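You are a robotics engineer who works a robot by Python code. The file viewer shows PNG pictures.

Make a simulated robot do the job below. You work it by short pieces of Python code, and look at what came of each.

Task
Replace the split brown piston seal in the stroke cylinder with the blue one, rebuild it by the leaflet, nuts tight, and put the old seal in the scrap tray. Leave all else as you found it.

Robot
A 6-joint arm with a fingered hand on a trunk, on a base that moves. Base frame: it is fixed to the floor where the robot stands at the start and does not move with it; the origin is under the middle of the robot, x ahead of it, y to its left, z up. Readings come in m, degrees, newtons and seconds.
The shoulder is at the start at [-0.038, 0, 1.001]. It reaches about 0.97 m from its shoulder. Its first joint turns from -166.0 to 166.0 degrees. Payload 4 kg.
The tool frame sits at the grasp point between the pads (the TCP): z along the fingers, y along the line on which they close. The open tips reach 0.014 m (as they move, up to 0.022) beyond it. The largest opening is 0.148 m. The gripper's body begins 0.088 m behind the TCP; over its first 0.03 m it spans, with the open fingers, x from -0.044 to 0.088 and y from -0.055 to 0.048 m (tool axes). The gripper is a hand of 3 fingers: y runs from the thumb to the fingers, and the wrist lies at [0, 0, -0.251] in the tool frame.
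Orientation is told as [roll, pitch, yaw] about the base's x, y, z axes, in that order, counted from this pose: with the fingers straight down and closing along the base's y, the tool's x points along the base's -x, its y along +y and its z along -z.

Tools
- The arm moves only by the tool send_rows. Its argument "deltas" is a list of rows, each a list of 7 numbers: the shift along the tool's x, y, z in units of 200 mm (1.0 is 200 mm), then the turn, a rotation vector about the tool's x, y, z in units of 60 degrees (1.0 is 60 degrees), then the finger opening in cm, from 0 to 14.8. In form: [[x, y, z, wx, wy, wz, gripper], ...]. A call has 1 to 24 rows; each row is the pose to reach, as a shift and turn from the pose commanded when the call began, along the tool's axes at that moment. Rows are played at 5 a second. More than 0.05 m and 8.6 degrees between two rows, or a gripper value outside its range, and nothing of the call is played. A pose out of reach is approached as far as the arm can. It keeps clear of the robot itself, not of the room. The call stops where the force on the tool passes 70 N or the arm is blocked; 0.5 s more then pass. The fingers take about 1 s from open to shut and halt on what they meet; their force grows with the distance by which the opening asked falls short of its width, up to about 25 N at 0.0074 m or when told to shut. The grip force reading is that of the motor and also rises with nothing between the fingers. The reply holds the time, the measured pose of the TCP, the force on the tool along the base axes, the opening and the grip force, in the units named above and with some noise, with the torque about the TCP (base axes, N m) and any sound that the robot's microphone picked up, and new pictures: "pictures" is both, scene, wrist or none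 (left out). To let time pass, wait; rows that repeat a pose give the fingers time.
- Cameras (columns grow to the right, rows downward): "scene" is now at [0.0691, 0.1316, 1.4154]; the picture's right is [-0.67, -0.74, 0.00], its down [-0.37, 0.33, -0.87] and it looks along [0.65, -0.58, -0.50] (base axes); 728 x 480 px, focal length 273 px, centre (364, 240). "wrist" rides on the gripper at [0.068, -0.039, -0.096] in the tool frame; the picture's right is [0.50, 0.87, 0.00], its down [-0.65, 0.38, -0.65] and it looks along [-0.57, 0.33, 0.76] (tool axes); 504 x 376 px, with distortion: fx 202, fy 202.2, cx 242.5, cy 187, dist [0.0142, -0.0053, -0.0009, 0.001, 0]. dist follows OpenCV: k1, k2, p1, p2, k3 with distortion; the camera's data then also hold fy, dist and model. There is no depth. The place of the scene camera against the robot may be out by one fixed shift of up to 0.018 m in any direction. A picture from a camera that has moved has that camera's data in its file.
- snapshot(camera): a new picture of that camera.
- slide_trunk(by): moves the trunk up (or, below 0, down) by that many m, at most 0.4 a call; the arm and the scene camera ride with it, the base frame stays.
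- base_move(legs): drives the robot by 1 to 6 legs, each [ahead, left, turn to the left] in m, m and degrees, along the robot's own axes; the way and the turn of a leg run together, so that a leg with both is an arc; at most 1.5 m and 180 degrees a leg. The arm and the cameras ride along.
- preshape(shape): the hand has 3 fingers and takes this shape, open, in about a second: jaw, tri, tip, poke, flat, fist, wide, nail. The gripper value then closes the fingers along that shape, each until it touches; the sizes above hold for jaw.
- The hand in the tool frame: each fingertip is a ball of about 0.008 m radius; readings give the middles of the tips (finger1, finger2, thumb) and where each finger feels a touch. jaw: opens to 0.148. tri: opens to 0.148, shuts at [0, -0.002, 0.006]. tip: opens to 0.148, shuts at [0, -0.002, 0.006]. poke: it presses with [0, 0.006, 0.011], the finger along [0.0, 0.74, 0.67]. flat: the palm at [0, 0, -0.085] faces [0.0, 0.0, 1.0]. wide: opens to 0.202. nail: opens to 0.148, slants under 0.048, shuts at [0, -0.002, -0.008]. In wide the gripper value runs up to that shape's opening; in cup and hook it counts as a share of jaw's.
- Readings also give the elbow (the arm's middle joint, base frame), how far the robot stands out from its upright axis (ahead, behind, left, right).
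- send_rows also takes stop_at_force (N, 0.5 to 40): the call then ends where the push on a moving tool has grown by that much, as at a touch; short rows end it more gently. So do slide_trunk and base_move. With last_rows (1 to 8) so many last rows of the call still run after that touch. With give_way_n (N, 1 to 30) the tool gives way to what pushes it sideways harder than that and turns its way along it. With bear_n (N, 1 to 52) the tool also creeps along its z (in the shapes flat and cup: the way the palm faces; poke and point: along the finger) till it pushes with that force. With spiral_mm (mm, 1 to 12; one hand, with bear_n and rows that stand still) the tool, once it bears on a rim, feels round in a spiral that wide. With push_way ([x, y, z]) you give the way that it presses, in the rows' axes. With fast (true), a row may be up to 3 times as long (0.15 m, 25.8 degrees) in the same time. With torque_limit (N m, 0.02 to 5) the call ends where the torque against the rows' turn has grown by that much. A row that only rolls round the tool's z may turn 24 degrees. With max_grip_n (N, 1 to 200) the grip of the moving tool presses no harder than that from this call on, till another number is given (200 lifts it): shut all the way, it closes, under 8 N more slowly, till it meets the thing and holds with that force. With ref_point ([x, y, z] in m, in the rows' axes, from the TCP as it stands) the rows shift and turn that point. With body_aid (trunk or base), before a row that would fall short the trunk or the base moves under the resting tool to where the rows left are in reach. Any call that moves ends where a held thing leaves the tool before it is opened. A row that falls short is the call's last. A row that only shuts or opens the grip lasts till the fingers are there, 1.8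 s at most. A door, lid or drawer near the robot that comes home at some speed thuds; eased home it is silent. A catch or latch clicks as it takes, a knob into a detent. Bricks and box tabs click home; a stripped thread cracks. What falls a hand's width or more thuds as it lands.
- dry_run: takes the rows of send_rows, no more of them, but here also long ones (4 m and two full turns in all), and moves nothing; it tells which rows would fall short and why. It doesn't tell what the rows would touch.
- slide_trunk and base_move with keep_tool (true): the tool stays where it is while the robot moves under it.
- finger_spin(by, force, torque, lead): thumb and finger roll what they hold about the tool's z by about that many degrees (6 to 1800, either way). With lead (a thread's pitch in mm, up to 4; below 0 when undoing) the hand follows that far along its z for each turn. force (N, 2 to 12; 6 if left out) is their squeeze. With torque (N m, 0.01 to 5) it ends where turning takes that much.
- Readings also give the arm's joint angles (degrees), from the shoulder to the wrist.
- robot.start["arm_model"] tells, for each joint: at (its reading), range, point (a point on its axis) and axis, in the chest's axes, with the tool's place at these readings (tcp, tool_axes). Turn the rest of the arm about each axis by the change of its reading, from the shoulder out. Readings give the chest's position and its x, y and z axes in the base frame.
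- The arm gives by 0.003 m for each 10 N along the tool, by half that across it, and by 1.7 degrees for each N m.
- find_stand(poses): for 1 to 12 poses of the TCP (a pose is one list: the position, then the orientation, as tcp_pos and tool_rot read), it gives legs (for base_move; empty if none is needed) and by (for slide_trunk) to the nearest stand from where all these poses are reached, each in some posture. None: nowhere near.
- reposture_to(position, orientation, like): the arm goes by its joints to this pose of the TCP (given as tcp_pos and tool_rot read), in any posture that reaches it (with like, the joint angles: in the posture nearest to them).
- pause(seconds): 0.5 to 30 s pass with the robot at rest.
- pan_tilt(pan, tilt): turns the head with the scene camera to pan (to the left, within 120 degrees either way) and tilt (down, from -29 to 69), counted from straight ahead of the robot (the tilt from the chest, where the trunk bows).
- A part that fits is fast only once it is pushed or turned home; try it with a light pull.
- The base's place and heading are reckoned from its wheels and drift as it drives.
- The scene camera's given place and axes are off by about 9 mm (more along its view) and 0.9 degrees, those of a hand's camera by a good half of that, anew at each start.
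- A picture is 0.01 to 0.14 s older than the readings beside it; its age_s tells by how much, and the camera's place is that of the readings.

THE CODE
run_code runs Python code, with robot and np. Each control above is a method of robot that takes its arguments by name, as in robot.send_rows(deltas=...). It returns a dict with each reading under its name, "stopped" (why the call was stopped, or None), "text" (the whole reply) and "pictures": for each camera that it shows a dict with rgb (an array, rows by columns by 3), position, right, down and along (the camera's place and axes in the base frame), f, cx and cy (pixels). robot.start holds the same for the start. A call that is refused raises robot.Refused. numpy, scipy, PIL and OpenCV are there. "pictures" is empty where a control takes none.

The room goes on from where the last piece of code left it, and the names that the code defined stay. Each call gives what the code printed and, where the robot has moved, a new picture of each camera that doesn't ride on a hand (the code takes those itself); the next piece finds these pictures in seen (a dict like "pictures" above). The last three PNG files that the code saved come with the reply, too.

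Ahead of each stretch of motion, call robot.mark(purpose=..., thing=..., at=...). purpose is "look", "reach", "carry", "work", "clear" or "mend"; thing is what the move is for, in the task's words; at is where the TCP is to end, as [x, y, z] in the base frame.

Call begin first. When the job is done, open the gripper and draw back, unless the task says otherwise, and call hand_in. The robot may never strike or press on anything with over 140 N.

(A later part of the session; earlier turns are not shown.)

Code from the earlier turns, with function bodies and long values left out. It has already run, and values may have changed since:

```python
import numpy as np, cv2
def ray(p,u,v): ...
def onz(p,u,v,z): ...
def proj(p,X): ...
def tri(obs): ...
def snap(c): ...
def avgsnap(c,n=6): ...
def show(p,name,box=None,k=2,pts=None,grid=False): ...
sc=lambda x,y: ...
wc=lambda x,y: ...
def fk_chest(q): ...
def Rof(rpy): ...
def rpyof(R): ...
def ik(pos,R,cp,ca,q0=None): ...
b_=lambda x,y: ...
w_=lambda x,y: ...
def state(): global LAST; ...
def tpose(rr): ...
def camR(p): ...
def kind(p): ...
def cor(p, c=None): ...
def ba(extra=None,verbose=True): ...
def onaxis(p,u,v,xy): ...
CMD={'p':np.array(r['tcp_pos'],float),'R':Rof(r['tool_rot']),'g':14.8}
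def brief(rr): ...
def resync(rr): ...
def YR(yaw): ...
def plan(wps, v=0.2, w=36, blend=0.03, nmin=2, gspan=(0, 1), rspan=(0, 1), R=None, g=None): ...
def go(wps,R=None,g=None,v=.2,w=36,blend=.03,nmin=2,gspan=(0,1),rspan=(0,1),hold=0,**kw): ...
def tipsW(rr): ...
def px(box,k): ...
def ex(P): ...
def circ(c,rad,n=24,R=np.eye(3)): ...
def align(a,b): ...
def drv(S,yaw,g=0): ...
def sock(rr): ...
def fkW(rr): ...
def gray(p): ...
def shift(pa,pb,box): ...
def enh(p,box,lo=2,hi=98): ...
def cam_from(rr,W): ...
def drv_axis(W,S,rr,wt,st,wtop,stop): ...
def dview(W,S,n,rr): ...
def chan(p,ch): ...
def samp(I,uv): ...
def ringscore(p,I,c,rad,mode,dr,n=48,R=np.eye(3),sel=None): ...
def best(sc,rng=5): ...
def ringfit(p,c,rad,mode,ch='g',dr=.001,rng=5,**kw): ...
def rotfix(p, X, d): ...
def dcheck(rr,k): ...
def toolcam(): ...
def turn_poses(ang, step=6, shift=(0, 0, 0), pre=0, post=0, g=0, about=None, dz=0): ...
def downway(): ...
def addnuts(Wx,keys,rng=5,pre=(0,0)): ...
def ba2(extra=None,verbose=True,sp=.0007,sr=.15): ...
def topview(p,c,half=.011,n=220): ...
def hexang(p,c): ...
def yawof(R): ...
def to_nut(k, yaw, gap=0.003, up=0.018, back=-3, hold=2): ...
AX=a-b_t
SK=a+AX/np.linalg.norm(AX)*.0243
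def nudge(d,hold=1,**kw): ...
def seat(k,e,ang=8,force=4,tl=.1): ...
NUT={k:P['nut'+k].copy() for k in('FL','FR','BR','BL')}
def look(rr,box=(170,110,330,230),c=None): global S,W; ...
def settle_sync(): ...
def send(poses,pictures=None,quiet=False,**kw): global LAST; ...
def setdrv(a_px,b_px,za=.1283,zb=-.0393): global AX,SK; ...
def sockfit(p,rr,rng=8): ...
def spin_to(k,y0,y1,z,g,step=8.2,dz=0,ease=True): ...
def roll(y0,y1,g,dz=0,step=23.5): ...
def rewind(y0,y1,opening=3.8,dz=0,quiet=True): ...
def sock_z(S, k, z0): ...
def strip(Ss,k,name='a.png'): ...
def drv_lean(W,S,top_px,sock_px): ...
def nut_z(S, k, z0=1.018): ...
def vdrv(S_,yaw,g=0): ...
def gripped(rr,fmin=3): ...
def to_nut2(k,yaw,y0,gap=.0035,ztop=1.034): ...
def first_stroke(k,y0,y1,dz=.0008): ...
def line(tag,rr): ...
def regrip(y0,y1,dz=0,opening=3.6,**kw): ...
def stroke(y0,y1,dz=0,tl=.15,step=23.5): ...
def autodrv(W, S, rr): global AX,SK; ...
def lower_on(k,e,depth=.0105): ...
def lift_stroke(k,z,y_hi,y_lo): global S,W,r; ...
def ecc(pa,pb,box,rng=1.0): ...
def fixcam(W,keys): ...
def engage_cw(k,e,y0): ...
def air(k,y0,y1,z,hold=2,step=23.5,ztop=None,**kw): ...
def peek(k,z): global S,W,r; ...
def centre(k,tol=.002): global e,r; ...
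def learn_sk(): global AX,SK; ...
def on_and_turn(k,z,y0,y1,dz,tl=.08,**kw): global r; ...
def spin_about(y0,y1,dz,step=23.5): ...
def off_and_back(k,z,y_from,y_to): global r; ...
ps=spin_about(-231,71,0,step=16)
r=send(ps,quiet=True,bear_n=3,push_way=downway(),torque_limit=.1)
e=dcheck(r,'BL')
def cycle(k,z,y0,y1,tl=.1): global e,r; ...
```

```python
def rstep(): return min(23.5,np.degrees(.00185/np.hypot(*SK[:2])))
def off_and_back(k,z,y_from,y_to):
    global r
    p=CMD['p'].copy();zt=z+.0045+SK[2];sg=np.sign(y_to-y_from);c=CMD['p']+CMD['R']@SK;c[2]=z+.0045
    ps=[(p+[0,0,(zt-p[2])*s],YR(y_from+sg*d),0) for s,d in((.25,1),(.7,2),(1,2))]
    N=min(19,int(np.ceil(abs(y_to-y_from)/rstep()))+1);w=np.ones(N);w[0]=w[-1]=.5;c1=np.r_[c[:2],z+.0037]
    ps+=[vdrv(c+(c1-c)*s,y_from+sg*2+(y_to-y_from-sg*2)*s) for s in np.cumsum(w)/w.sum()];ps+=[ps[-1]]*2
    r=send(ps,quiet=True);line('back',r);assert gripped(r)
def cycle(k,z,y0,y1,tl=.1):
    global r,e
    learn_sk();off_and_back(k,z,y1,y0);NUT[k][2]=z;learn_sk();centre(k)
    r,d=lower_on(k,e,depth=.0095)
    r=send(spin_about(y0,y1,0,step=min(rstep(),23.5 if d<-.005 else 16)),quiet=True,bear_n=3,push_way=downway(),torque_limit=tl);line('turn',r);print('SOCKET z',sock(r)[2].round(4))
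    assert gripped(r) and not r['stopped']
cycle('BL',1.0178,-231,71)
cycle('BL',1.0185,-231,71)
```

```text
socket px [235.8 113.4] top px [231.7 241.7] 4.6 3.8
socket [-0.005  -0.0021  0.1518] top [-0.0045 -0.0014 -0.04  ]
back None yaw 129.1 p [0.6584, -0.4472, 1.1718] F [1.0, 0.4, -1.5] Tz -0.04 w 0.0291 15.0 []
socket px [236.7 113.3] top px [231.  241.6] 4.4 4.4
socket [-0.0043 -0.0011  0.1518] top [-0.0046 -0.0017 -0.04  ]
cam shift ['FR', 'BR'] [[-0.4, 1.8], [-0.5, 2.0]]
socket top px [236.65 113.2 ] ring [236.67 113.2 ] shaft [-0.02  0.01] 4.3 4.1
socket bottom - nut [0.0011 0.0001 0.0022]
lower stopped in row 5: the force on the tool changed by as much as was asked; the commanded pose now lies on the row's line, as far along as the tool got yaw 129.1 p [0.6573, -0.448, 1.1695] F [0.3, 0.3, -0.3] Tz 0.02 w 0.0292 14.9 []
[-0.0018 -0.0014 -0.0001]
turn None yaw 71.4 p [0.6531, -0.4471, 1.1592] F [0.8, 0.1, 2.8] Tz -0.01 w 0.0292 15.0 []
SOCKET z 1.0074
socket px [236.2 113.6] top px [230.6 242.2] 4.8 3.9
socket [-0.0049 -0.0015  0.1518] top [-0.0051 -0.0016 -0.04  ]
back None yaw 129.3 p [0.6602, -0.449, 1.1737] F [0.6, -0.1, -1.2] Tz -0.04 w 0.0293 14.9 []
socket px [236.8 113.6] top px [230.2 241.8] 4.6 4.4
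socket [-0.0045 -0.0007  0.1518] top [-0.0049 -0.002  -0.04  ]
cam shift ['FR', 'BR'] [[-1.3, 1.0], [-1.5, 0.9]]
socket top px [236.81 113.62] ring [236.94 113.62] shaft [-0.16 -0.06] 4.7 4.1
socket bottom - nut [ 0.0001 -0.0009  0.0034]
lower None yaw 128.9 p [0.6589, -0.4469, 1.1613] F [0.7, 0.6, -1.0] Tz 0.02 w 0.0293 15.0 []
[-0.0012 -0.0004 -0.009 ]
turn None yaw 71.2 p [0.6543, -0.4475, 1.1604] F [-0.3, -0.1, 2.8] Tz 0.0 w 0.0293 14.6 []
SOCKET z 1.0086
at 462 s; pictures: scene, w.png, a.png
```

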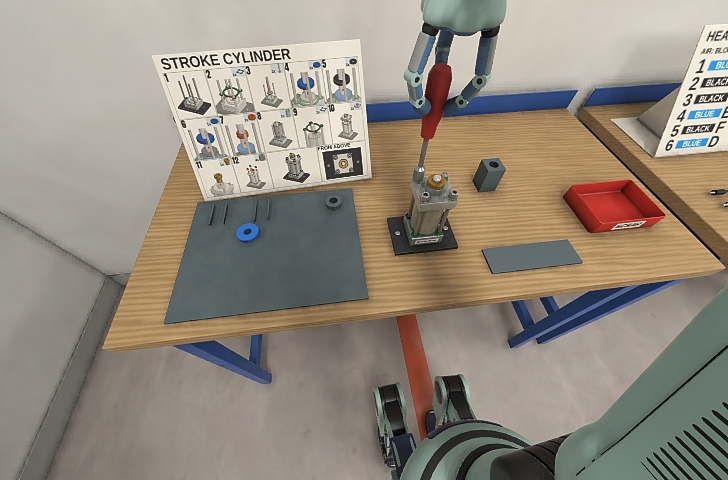

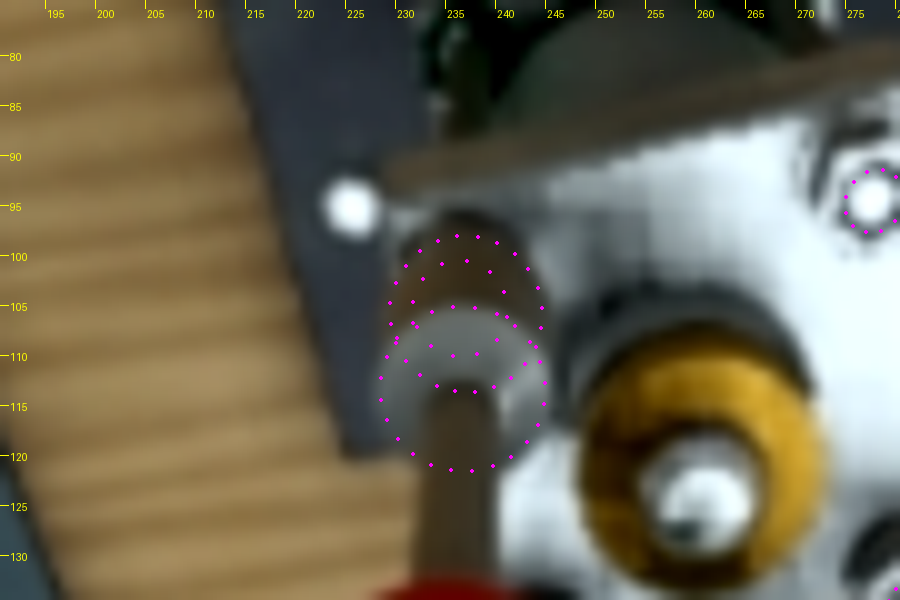

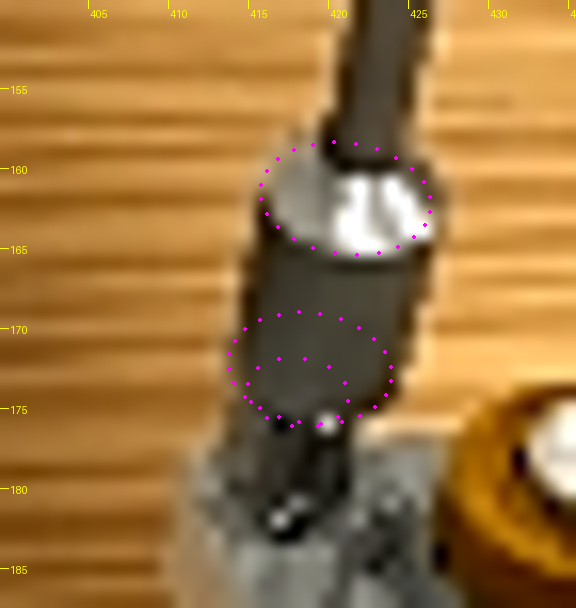

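```python
cycle('BL',1.0192,-231,71)
```

```text
socket px [236.7 114.3] top px [229.7 242.2] 4.8 3.9
socket [-0.0054 -0.0004  0.1518] top [-0.0054 -0.002  -0.04  ]
back None yaw 129.2 p [0.6598, -0.4468, 1.1731] F [-0.2, 0.5, -1.2] Tz -0.01 w 0.0289 15.3 []
socket px [236.3 113.6] top px [230.2 242. ] 4.7 4.3
socket [-0.0048 -0.0013  0.1518] top [-0.0051 -0.0019 -0.04  ]
cam shift ['FR', 'BR'] [[-1.4, 1.8], [-1.7, 1.8]]
socket top px [236.3  113.56] ring [236.52 113.56] shaft [-0.27 -0.01] 4.7 4.0
socket bottom - nut [0.0005 0.0008 0.0021]
lower None yaw 129.2 p [0.6593, -0.4488, 1.162] F [-0.2, -0.5, 0.0] Tz 0.01 w 0.0289 14.7 []
[-0.0011 -0.0019 -0.009 ]
turn None yaw 71.0 p [0.6553, -0.4475, 1.1597] F [-0.3, -1.0, 0.7] Tz 0.0 w 0.0289 15.1 []
SOCKET z 1.0079
at 473 s; pictures: scene, w.png, a.png
```

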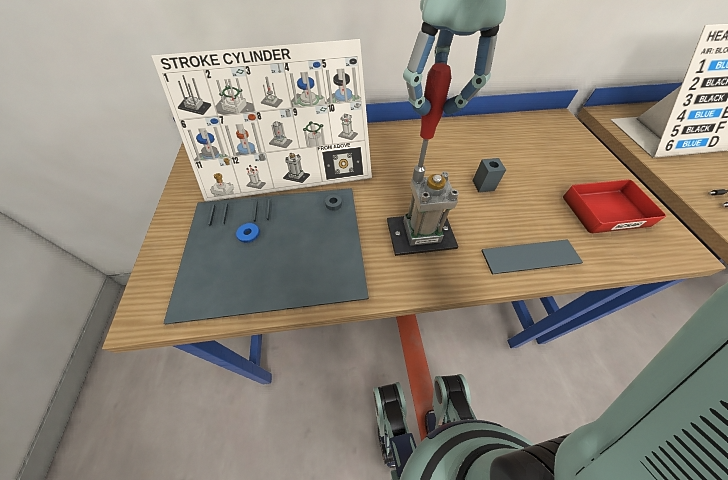

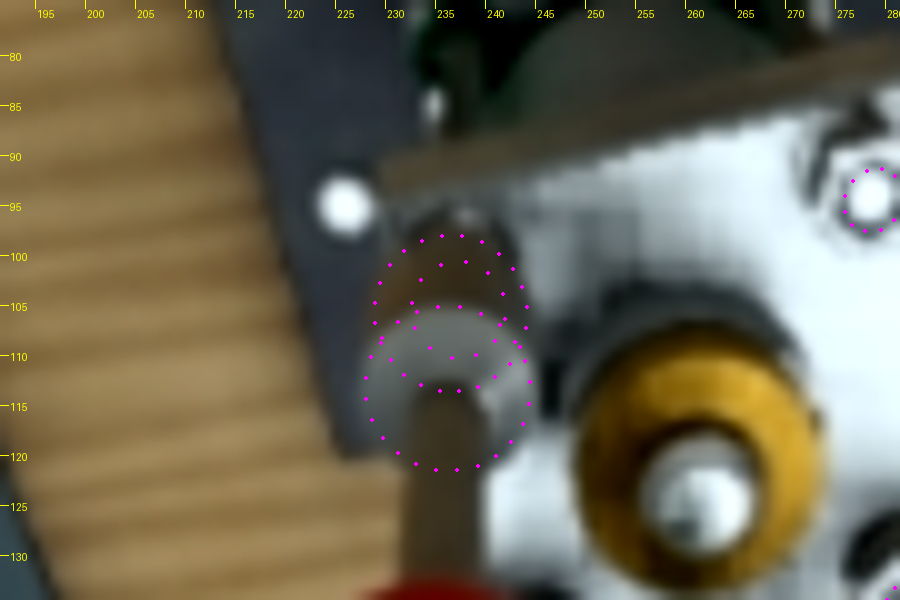

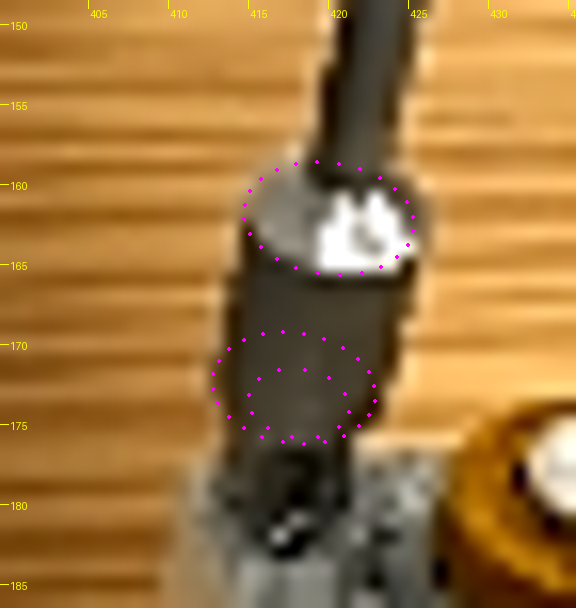

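```python
robot.mark(purpose='work',thing='back right nut, with the nut driver',at=[0.650,-0.494,1.169])
learn_sk()
p=CMD['p'].copy();zt=1.025+SK[2]
s0=CMD['p']+CMD['R']@SK;s1=np.array([*NUT['BR'][:2],1.0175])
ps=[(p+[0,0,(zt-p[2])*s],YR(71-d),0) for s,d in((.25,1),(.7,2),(1,2))]
N=15;w=np.ones(N);w[0]=w[-1]=.5
for s in np.cumsum(w)/w.sum():
    h=np.clip((s-.05)/.7,0,1);h=h*h*(3-2*h);x=s0+(s1-s0)*h;x[2]=np.interp(s,[0,.12,.7,1],[1.025,1.029,1.029,s1[2]]);ps.append(vdrv(x,69+(-238-69)*s))
r=send(ps+[ps[-1]]*3,quiet=True,fast=True);line('air',r)
S=avgsnap('scene',16);print('BL',nut_z(S,'BL',1.018),'FL',nut_z(S,'FL',1.018),'FR',nut_z(S,'FR',1.018))
NUT['BL'][2]=1.0185
learn_sk();e=dcheck(r,'BR')
```

```text
socket px [236.2 113.7] top px [229.4 242.4] 4.5 3.7
socket [-0.0048 -0.0014  0.1518] top [-0.0056 -0.0021 -0.04  ]
air None yaw 122.1 p [0.6526, -0.4987, 1.1675] F [-0.5, -0.6, -2.1] Tz -0.03 w 0.0289 14.8 []
BL (1.0186, np.float64(418.36), np.float64(173.99)) FL (1.0186, np.float64(425.39), np.float64(194.32)) FR (1.0179, np.float64(454.26), np.float64(191.81))
socket px [236.4 113.2] top px [229.6 242.3] 3.2 4.5
socket [-0.0042 -0.0015  0.1518] top [-0.0055 -0.002  -0.04  ]
cam shift ['BL'] [[-0.6, 0.7]]
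socket top px [236.5  113.34] ring [238.75 113.34] shaft [-2.81  0.04] 3.1 4.2
socket bottom - nut [ 0.001  -0.0005  0.0022]
at 478 s; pictures: scene, w.png, a.png
```

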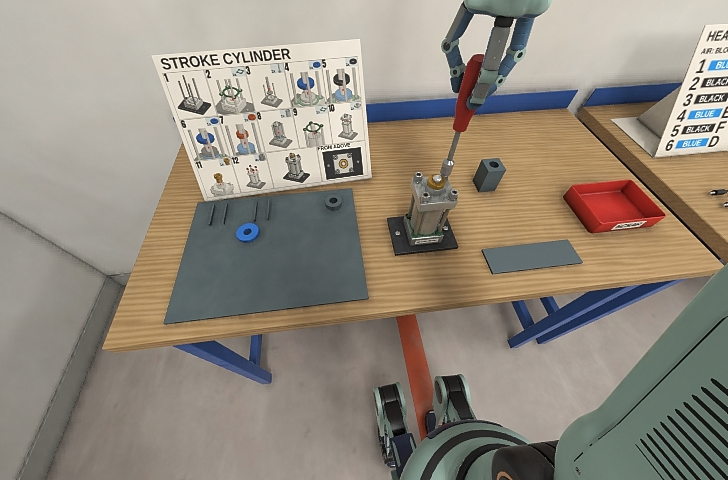

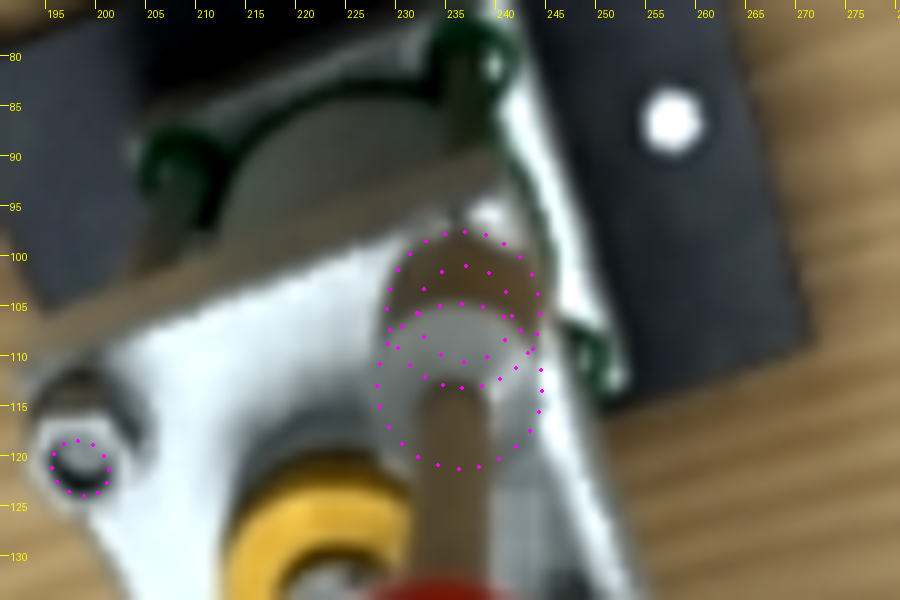

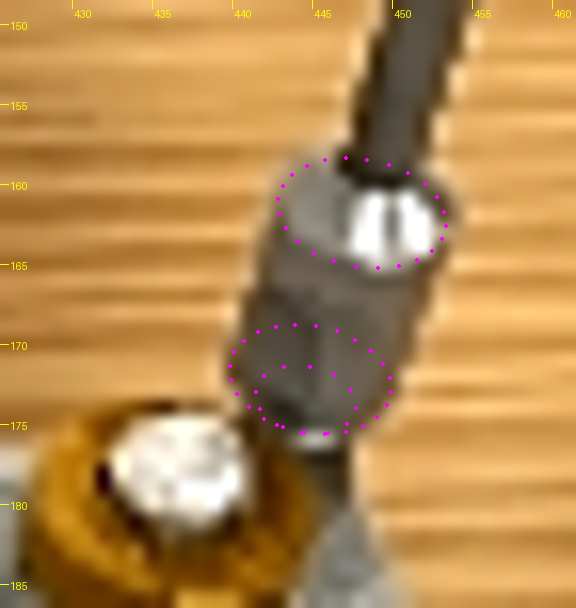

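```python
r,d=lower_on('BR',e,depth=.0095)
r=send(spin_about(-238,64,0,step=min(rstep(),23.5 if d<-.005 else 15)),quiet=True,bear_n=3,push_way=downway(),torque_limit=.15);line('turn',r);print('SOCKET z',sock(r)[2].round(4))
assert gripped(r) and not r['stopped']
cycle('BR',1.0145,-238,64)
```

```text
lower stopped in row 5: the force on the tool changed by as much as was asked; the commanded pose now lies on the row's line, as far along as the tool got yaw 122.1 p [0.6499, -0.4993, 1.1654] F [-0.4, -0.5, 0.0] Tz -0.03 w 0.0289 15.0 []
[-0.0017 -0.0016  0.0001]
turn None yaw 64.3 p [0.6479, -0.4985, 1.1553] F [-0.2, -0.2, 0.4] Tz 0.0 w 0.0286 15.1 []
SOCKET z 1.0035
socket px [236.7 113.6] top px [228.1 242.3] 5.8 4.0
socket [-0.0045 -0.0008  0.1518] top [-0.0058 -0.0027 -0.04  ]
back None yaw 122.3 p [0.6515, -0.4971, 1.1706] F [0.8, -0.4, -1.5] Tz 0.03 w 0.0287 14.9 []
socket px [243.9 119.4] top px [228.3 242.1] 3.3 4.3
socket [-0.0065  0.011   0.1517] top [-0.0056 -0.0026 -0.04  ]
cam shift ['BL'] [[-0.4, 1.0]]
socket top px [243.99 118.89] ring [243.79 118.89] shaft [ 0.24 -1.08] 3.4 3.0
socket bottom - nut [-0.0086 -0.0043  0.0044]
Traceback (most recent call last):
  File "code116", line 4, in <module>
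    cycle('BR',1.0145,-238,64)
    ~~~~~^^^^^^^^^^^^^^^^^^^^^
  File "code113", line 11, in cycle
    learn_sk();off_and_back(k,z,y1,y0);NUT[k][2]=z;learn_sk();centre(k)
                                                              ~~~~~~^^^
  File "code106", line 7, in centre
    assert np.hypot(*e[:2])<.007
           ^^^^^^^^^^^^^^^^^^^^^
AssertionError
at 488 s; pictures: scene, w.png, a.png
```

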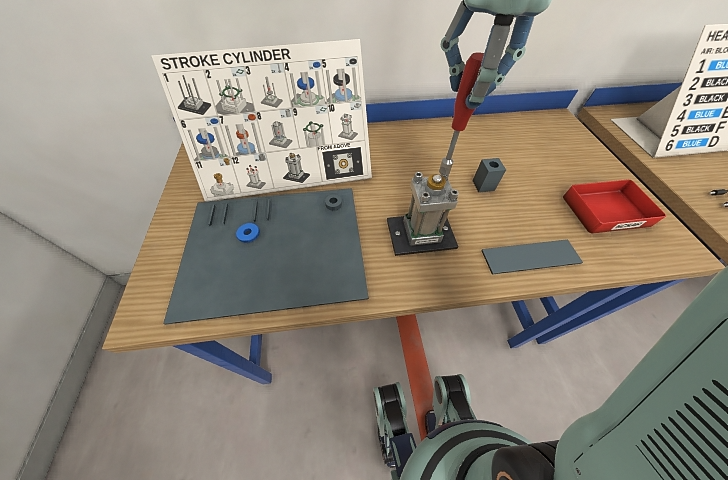

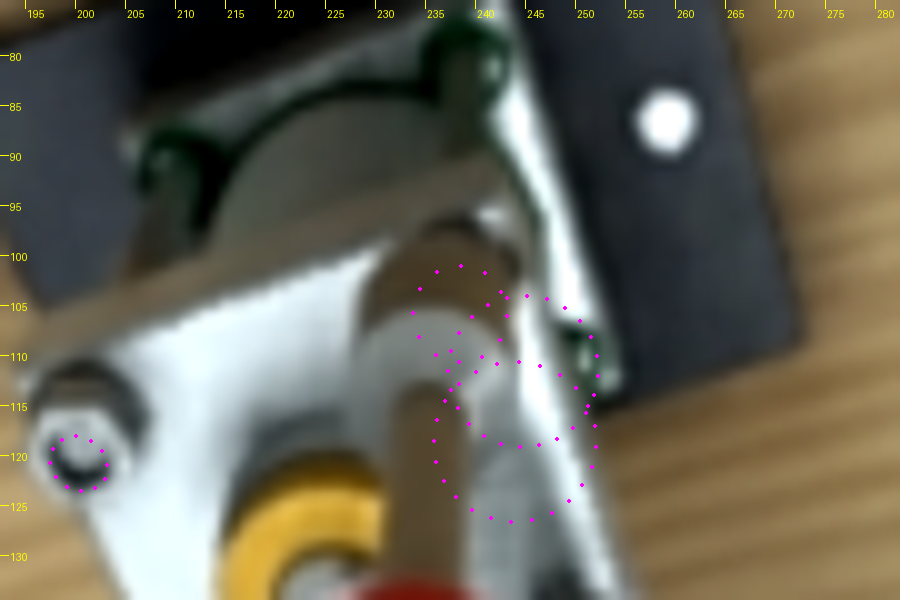

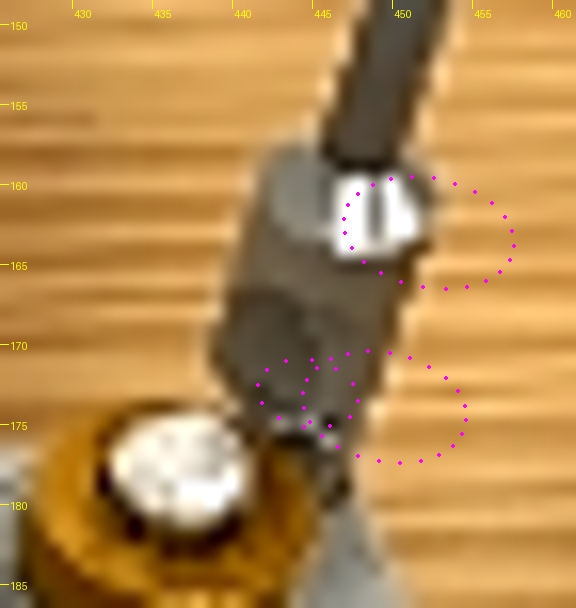

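```python
def sock_px(W,uv0,rng=3):
    # socket's top in the hand camera: shaft's sides give the column, the brown-to-grey edge gives the row
    from scipy.ndimage import map_coordinates as mc
    I=W['rgb'].astype(float);G=np.log(I[...,1]+8);B=np.log(I[...,2]+8);best_=(-9,None)
    an=np.radians(np.linspace(-50,50,11))
    for du in np.arange(-rng,rng+.01,.2):
        for dv in np.arange(-rng,rng+.01,.2):
            u,v=uv0[0]+du,uv0[1]+dv
            s=0
            for (cx,cy,rad,sg,wt) in ((u,v,8.3,1,1),(u-.15,v+3.1,3.4,-1,1)):
                a=an if rad>5 else np.radians(np.linspace(-100,100,13))
                f=lambda q:mc(B,[cy-q*np.cos(a),cx+q*np.sin(a)],order=1)
                s+=wt*sg*np.clip(f(rad-.9)-f(rad+.9),-.5,.5).mean()
            yy=v+np.arange(4,9);xx=u-.15-.03*np.arange(4,9)
            s+=.5*sum(np.clip(mc(B,[yy,xx+q*4.4],order=1)-mc(B,[yy,xx+q*2.6],order=1),-.5,.5).mean() for q in(1,-1))
            if s>best_[0]: best_=(s,np.array([u,v]))
    return best_[1],best_[0]
W=avgsnap('wrist',8);print(sock_px(W,(236.4,113.3)))
def learn_sk(W_=None):
    global SK,AX
    W_=W_ or avgsnap('wrist',4);tc=toolcam();tc['rgb']=W_['rgb'];n=AX/np.linalg.norm(AX)
    uv,s=sock_px(W_,proj(tc,SK-n*.0243)[0]);ut,dt,st=ringfit(tc,SK-n*.1919,.0118,'in','r',dr=.0006,rng=6,sel=lambda m:m[:,1]>m[:,1].mean()+5)
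    print('px',uv.round(1),ut.round(1),round(s,2),end=' ');za=SK[2]-.0243;setdrv(uv,ut,za=za,zb=za-.1675)
def sockfit(p,rr,rng=3):
    tc=toolcam();return sock_px(p,proj(tc,SK-AX/np.linalg.norm(AX)*.0243)[0],2)[0]
setdrv((236.4,113.3),(228.3,242.1),za=.1275,zb=.1275-.1675);learn_sk();e=dcheck(r,'BR')
```

```text
(array([235.8, 113.1]), np.float64(1.0725068648296636))
socket [-0.0043 -0.0013  0.1518] top [-0.0056 -0.0026 -0.04  ]
px [235.8 113.1] [228.4 242.1] 1.08 socket [-0.0045 -0.0021  0.1518] top [-0.0056 -0.0026 -0.04  ]
cam shift ['BL'] [[-0.4, 1.0]]
socket bottom - nut [0.0031 0.0014 0.0043]
at 488 s; pictures: w.png, a.png
```

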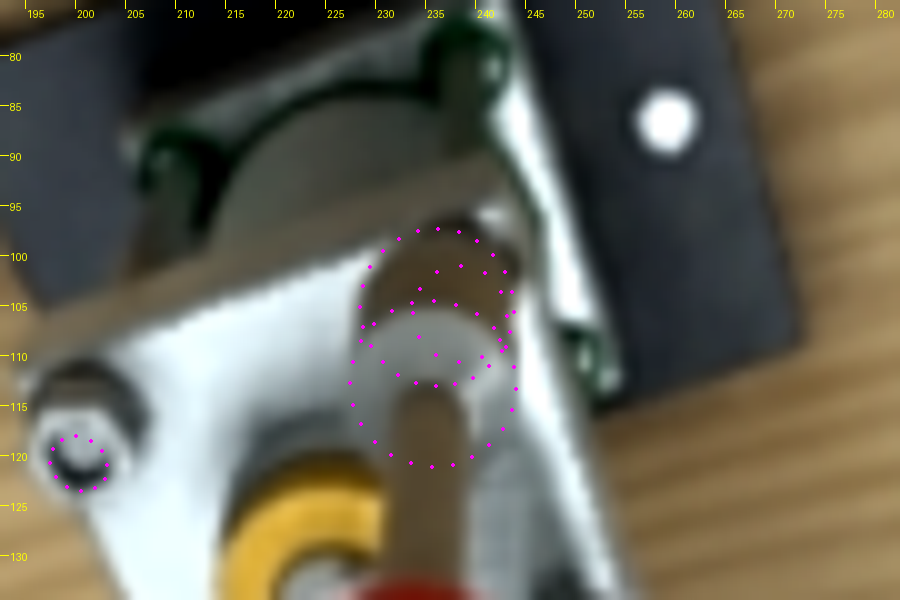

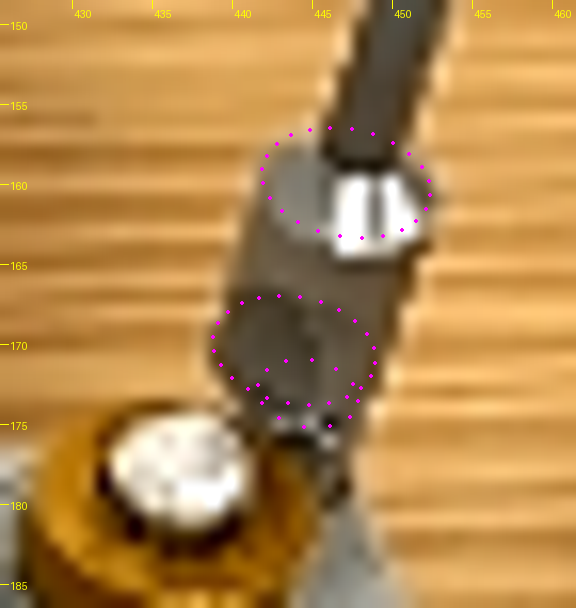

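```python
_sp=sock_px
def sock_px(W,uv0,rng=3):
    uv,s=_sp(W,np.array(uv0)-[.2,.4],rng);return uv+[.2,.4],s
def onturn(k,y0,y1,tl=.1,depth=.0095,bear=3):
    global r,e
    learn_sk();centre(k)
    r,d=lower_on(k,e,depth=depth)
    r=send(spin_about(y0,y1,0,step=min(rstep(),23.5 if d<-.005 else 16)),quiet=True,bear_n=bear,push_way=downway(),torque_limit=tl);line('turn',r);print('SOCKET z',sock(r)[2].round(4))
    assert gripped(r) and not r['stopped']
def cycle(k,z,y0,y1,tl=.1):
    learn_sk();off_and_back(k,z,y1,y0);NUT[k][2]=z;onturn(k,y0,y1,tl)
onturn('BR',-238,64)
cycle('BR',1.0155,-238,64)
```

```text
px [236.  113.5] [228.3 242.1] 1.08 socket [-0.0048 -0.0016  0.1518] top [-0.0056 -0.0026 -0.04  ]
cam shift ['BL'] [[-0.4, 1.0]]
socket bottom - nut [0.0025 0.0015 0.0043]
cam shift ['BL'] [[-1.0, 0.6]]
socket bottom - nut [-0.0006 -0.0001  0.0038]
lower stopped in row 5: the force on the tool changed by as much as was asked; the commanded pose now lies on the row's line, as far along as the tool got yaw 122.3 p [0.6488, -0.4995, 1.1667] F [-0.8, -0.3, 0.3] Tz -0.01 w 0.0287 15.3 []
[-0.0023 -0.0008  0.0004]
turn None yaw 64.1 p [0.6455, -0.4968, 1.1558] F [-0.3, -0.7, 0.2] Tz 0.0 w 0.0301 10.1 []
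SOCKET z 1.004
px [236.  113.5] [227.6 242.3] 1.05 socket [-0.0048 -0.0016  0.1518] top [-0.006  -0.0029 -0.04  ]
back None yaw 122.0 p [0.6499, -0.4985, 1.1714] F [0.1, -0.7, -1.1] Tz 0.01 w 0.0292 14.9 []
px [236.  113.3] [228.  242.5] 1.07 socket [-0.0045 -0.0018  0.1518] top [-0.006  -0.0026 -0.04  ]
cam shift ['BL'] [[0.1, 0.7]]
socket bottom - nut [ 0.0004 -0.0002  0.0041]
lower None yaw 122.1 p [0.6484, -0.4998, 1.1583] F [0.2, 0.0, -1.3] Tz -0.01 w 0.0294 14.9 []
[-0.0028 -0.0018 -0.009 ]
turn None yaw 64.2 p [0.6445, -0.4973, 1.1579] F [-0.2, 0.4, 1.5] Tz -0.03 w 0.0288 14.7 []
SOCKET z 1.0061
at 505 s; pictures: scene, w.png, a.png
```

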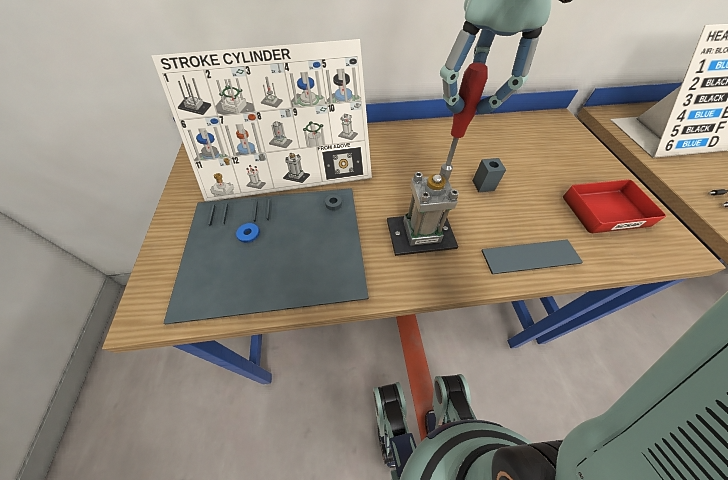

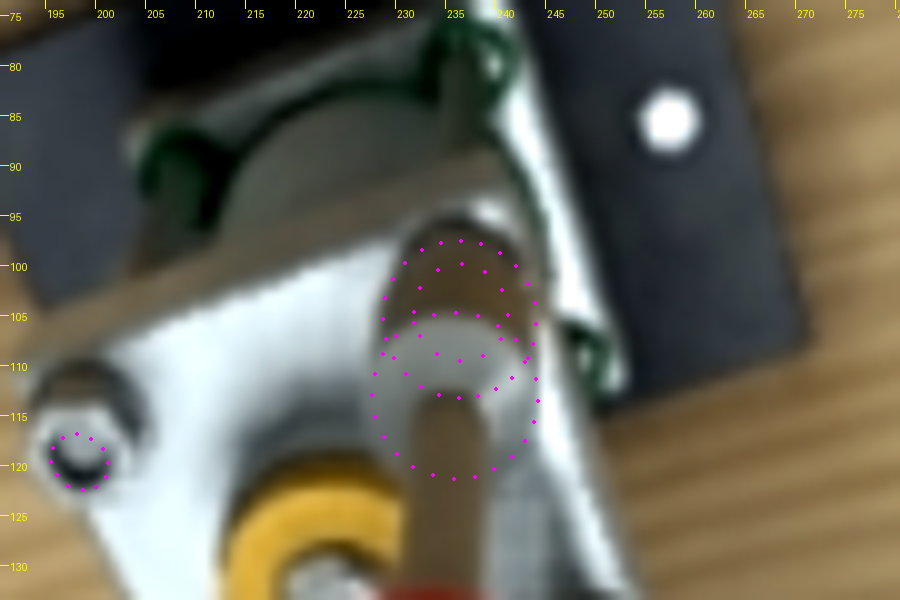

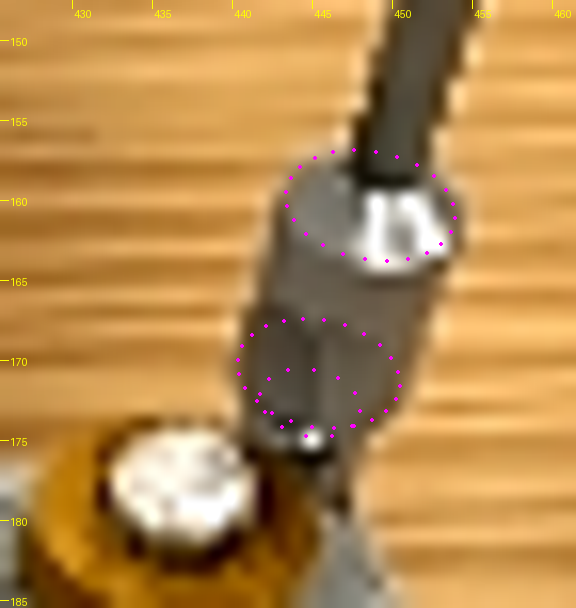

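```python
cycle('BR',1.0165,-238,64)
cycle('BR',1.0175,-238,64)
```

```text
px [235.  113.3] [227.6 242.7] 1.07 socket [-0.0051 -0.0029  0.1518] top [-0.0063 -0.0027 -0.04  ]
back None yaw 122.0 p [0.6511, -0.501, 1.1714] F [0.3, 0.4, -1.4] Tz -0.03 w 0.0287 14.8 []
px [236.  113.7] [227.4 242.4] 1.03 socket [-0.005  -0.0015  0.1518] top [-0.0061 -0.003  -0.04  ]
cam shift ['BL'] [[1.1, 0.9]]
socket bottom - nut [-0.0002 -0.002   0.0031]
cam shift ['BL'] [[0.1, 0.4]]
socket bottom - nut [-0.0003  0.0017  0.0023]
lower None yaw 122.1 p [0.6502, -0.4999, 1.1595] F [-0.1, 0.0, -1.8] Tz 0.02 w 0.0284 14.7 []
[-0.0017 -0.0018 -0.0088]
turn None yaw 64.3 p [0.6448, -0.4984, 1.1592] F [0.4, 0.5, 1.1] Tz -0.03 w 0.0286 14.3 []
SOCKET z 1.0074
px [235.8 113.9] [227.1 242.7] 1.07 socket [-0.0053 -0.0016  0.1518] top [-0.0064 -0.0029 -0.04  ]
back None yaw 122.3 p [0.6519, -0.4999, 1.1716] F [-0.4, -0.1, -0.6] Tz 0.02 w 0.0284 15.0 []
px [235.2 113.5] [227.  242.6] 1.08 socket [-0.0052 -0.0025  0.1518] top [-0.0063 -0.003  -0.04  ]
cam shift ['BL'] [[-0.6, 1.3]]
socket bottom - nut [ 0.0013 -0.0001  0.0023]
lower None yaw 122.3 p [0.6507, -0.4981, 1.1604] F [-0.3, -1.0, -1.3] Tz 0.03 w 0.0288 15.1 []
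[-0.0011  0.0007 -0.0089]
turn None yaw 64.2 p [0.6455, -0.4974, 1.1601] F [0.7, -0.4, -0.5] Tz 0.02 w 0.029 15.4 []
SOCKET z 1.0083
at 528 s; pictures: scene, w.png, a.png
```

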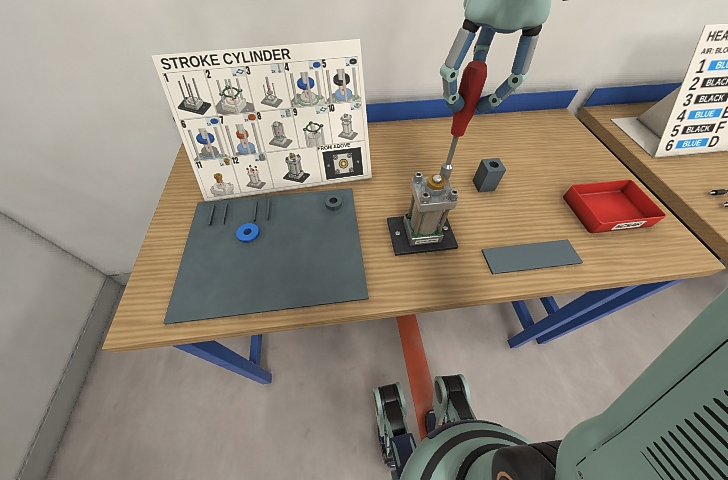

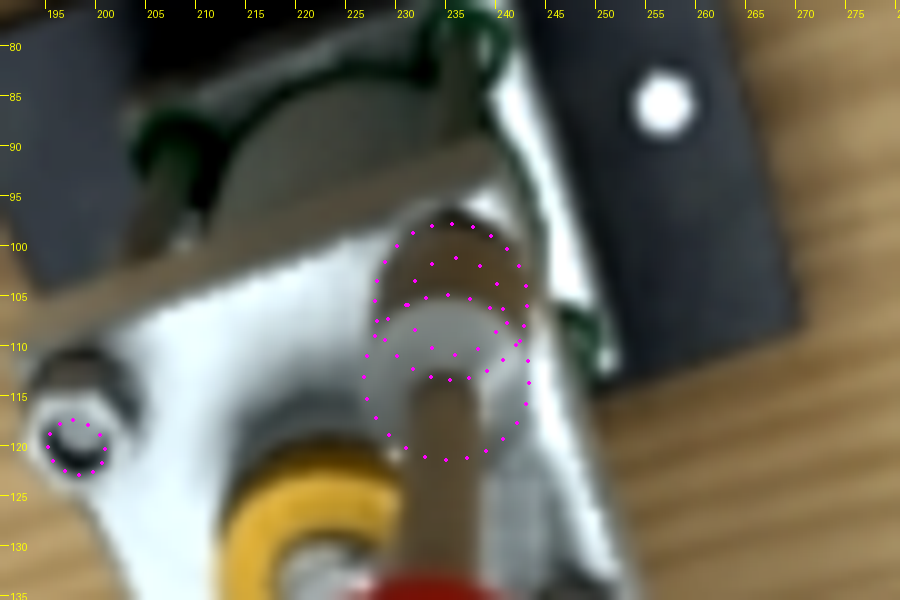

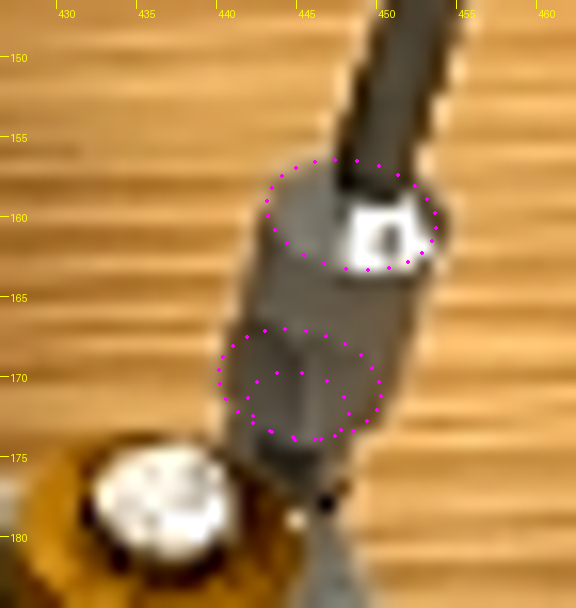

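```python
cycle('BR',1.0183,-238,64)
```

```text
px [235.2 113.1] [226.8 243.2] 1.06 socket [-0.0047 -0.0027  0.1518] top [-0.0068 -0.0029 -0.04  ]
back None yaw 122.1 p [0.6492, -0.5005, 1.1716] F [0.6, 0.5, -0.8] Tz 0.01 w 0.029 14.9 []
px [236.  112.9] [226.3 243.1] 1.07 socket [-0.004  -0.0019  0.1518] top [-0.0069 -0.0031 -0.04  ]
cam shift ['BL'] [[0.1, 1.2]]
socket bottom - nut [ 0.0005 -0.0025  0.0015]
cam shift ['BL'] [[-0.1, 1.2]]
socket bottom - nut [-0.     -0.0003  0.0011]
lower stopped in row 5: the force on the tool changed by as much as was asked; the commanded pose now lies on the row's line, as far along as the tool got yaw 122.1 p [0.649, -0.4958, 1.1695] F [0.7, 0.1, 1.0] Tz -0.02 w 0.029 15.3 []
[-0.0018  0.0015 -0.0006]
turn None yaw 64.2 p [0.6456, -0.4957, 1.1596] F [0.4, -0.6, 1.5] Tz -0.02 w 0.0289 15.0 []
SOCKET z 1.0078
at 540 s; pictures: scene, w.png, a.png
```

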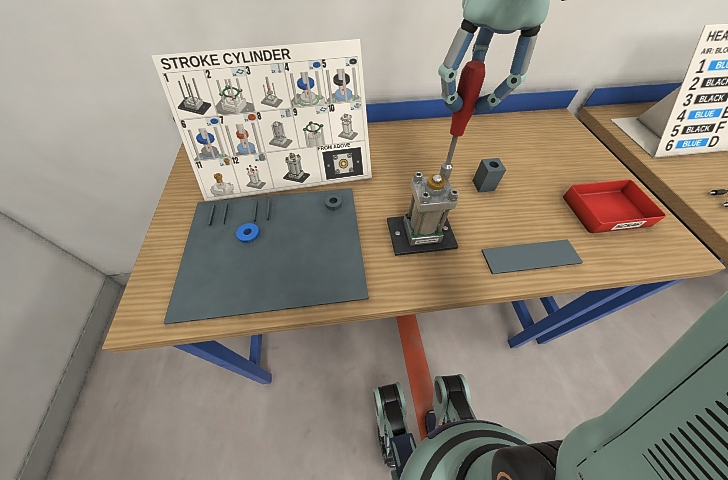

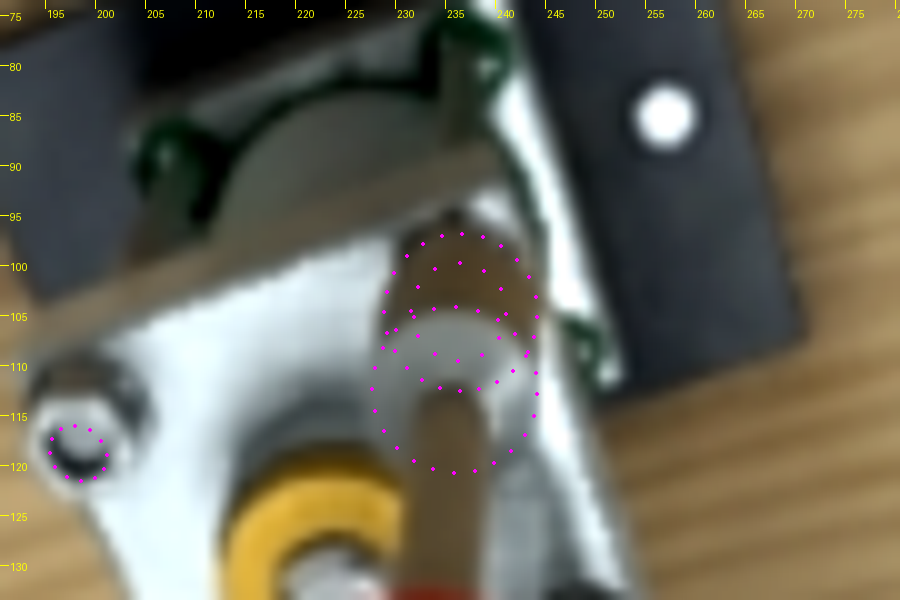

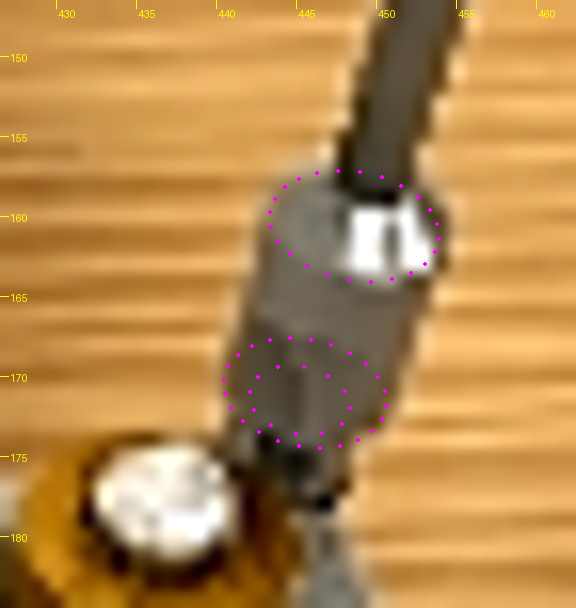

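```python
def hop(k,y_from,y_to,z,zup=1.025,ztop=1.029):
    global r
    learn_sk()
    p=CMD['p'].copy();zt=zup+SK[2];sg=np.sign(y_to-y_from)
    s0=CMD['p']+CMD['R']@SK;s1=np.array([*NUT[k][:2],z])
    ps=[(p+[0,0,(zt-p[2])*s],YR(y_from+sg*d),0) for s,d in((.25,1),(.7,2),(1,2))]
    N=max(6,int(np.ceil(abs(y_to-y_from)/23.5))+1);w=np.ones(N);w[0]=w[-1]=.5
    for s in np.cumsum(w)/w.sum():
        h=np.clip((s-.05)/.7,0,1);h=h*h*(3-2*h);x=s0+(s1-s0)*h;x[2]=np.interp(s,[0,.12,.7,1],[zup,ztop,ztop,s1[2]]);ps.append(vdrv(x,y_from+2*sg+(y_to-y_from-2*sg)*s))
    r=send(ps+[ps[-1]]*3,quiet=True,fast=True);line('hop',r);assert gripped(r)
robot.mark(purpose='work',thing='front right nut, with the nut driver',at=[0.599,-0.486,1.174])
hop('FR',64,-238,1.0222)
S=avgsnap('scene',16);print('BL',nut_z(S,'BL',1.018),'FL',nut_z(S,'FL',1.018))
NUT['BR'][2]=1.0185
learn_sk();e=dcheck(r,'FR')
```

```text
px [236.  112.3] [225.2 243.3] 1.06 socket [-0.0032 -0.0022  0.1518] top [-0.0073 -0.0035 -0.04  ]
hop None yaw 122.2 p [0.601, -0.4899, 1.1739] F [0.4, -0.4, -1.2] Tz -0.02 w 0.0285 15.7 []
BL (1.0186, np.float64(418.35), np.float64(173.98)) FL (1.0186, np.float64(425.39), np.float64(194.34))
px [235.2 113.3] [225.3 242.9] 0.89 socket [-0.0049 -0.0025  0.1518] top [-0.0069 -0.0037 -0.04  ]
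cam shift ['FL', 'BR', 'BL'] [[-0.3, -0.6], [-0.2, -0.7], [-0.0, -0.8]]
socket bottom - nut [0.0033 0.0008 0.0041]
at 544 s; pictures: scene, w.png, a.png
```

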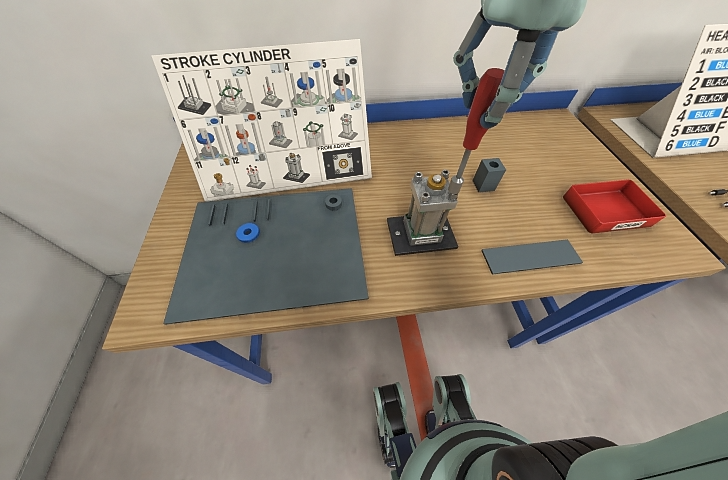

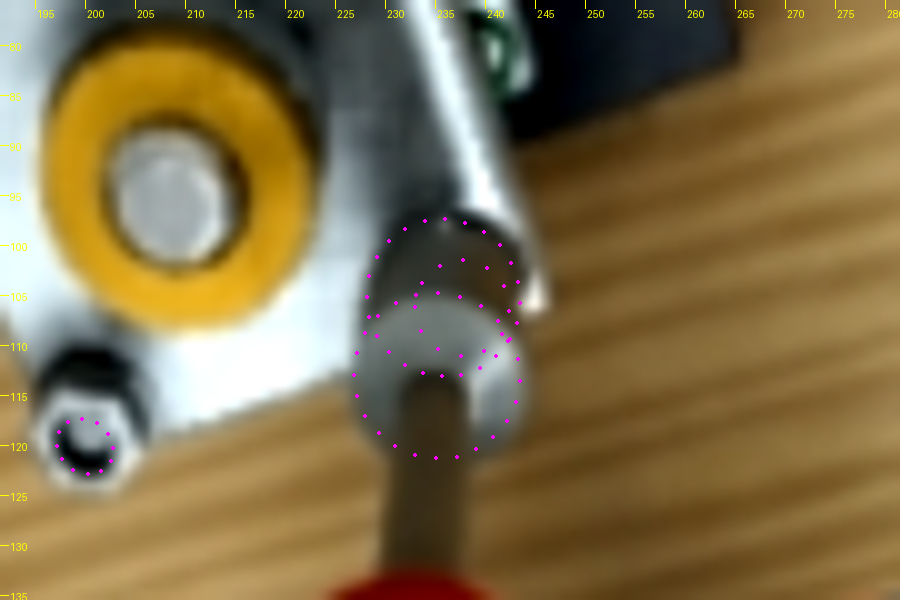

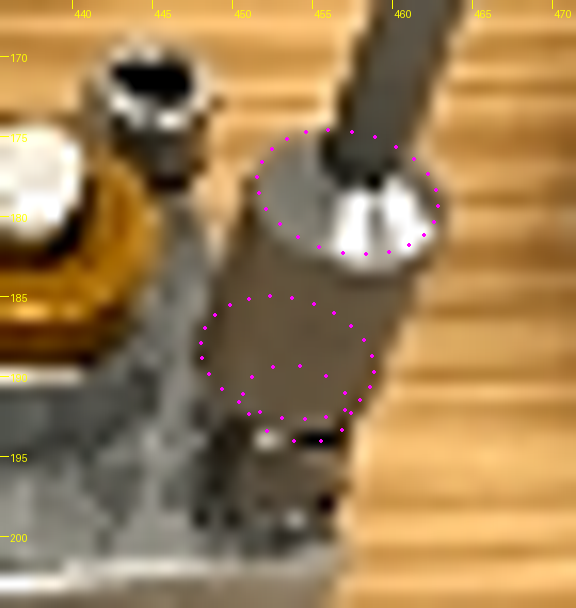

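```python
print('BR',nut_z(S,'BR',1.018))
r=nudge([-e[0]*.85,-e[1]*.85,0],hold=2,quiet=True)
try: onturn('FR',-238,64,tl=.08,bear=2)
except AssertionError: print('stopped')
e=dcheck(r,'FR')
```

```text
BR (1.0178, np.float64(445.17), np.float64(171.72))
px [235.2 113.3] [225.3 242.8] 0.84 socket [-0.0049 -0.0025  0.1518] top [-0.0069 -0.0037 -0.04  ]
cam shift ['FL', 'BR', 'BL'] [[-1.2, 1.4], [-1.3, 1.8], [-1.0, 1.4]]
socket bottom - nut [0.0009 0.0007 0.0039]
lower None yaw 122.3 p [0.5984, -0.4903, 1.16] F [-0.4, 0.3, -0.1] Tz 0.03 w 0.0287 15.1 []
[-0.0012  0.0007 -0.0098]
turn stopped in row 3: the torque grew by the amount asked; the commanded pose is now the measured one yaw 129.2 p [0.5983, -0.4904, 1.1601] F [1.0, 0.1, 1.2] Tz -0.06 w 0.0289 14.7 []
SOCKET z 1.0083
stopped
cam shift ['FL', 'BR', 'BL'] [[0.1, 0.2], [0.2, 0.6], [0.6, 0.3]]
socket bottom - nut [ 0.0004 -0.0006 -0.0097]
at 548 s; pictures: scene, w.png, a.png
```

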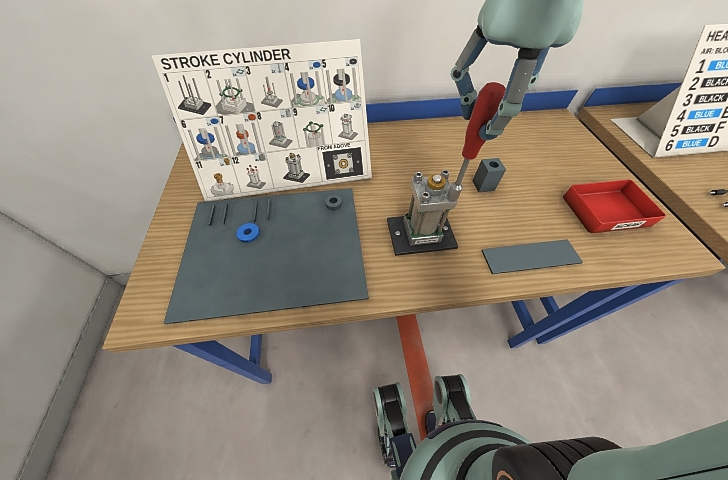

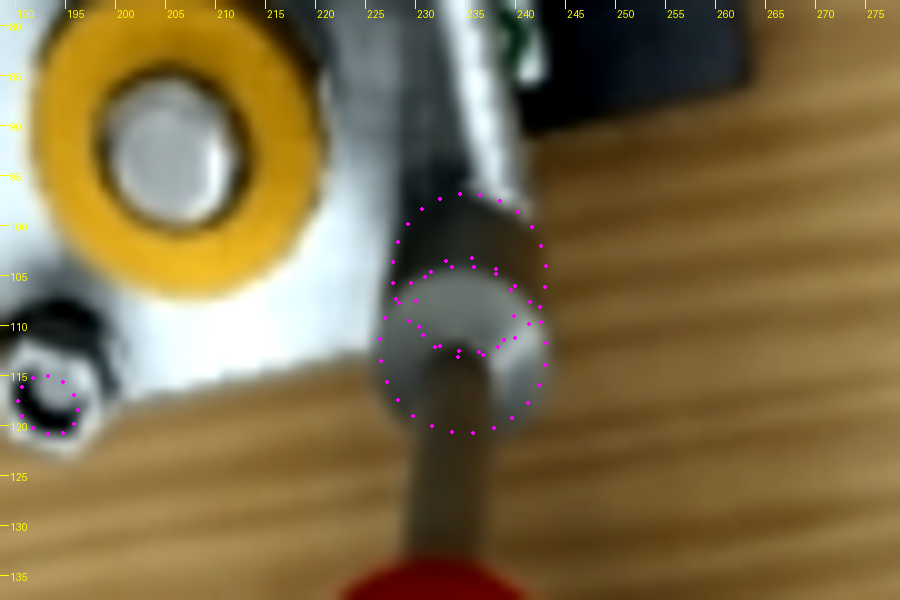

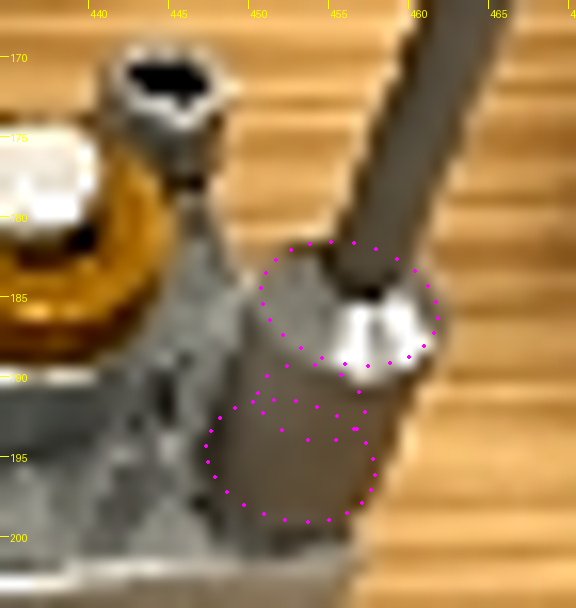

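```python
r=send(turn_poses(-30,step=3,post=1),torque_limit=.13,quiet=True);line('cw',r);print(sock(r)-NUT['FR'])
```

```text
cw None yaw 99.3 p [0.5955, -0.4924, 1.1592] F [-1.1, -0.6, -0.2] Tz 0.02 w 0.0287 15.0 []
[-0.002  -0.0021 -0.0106]
at 550 s; pictures: scene
```

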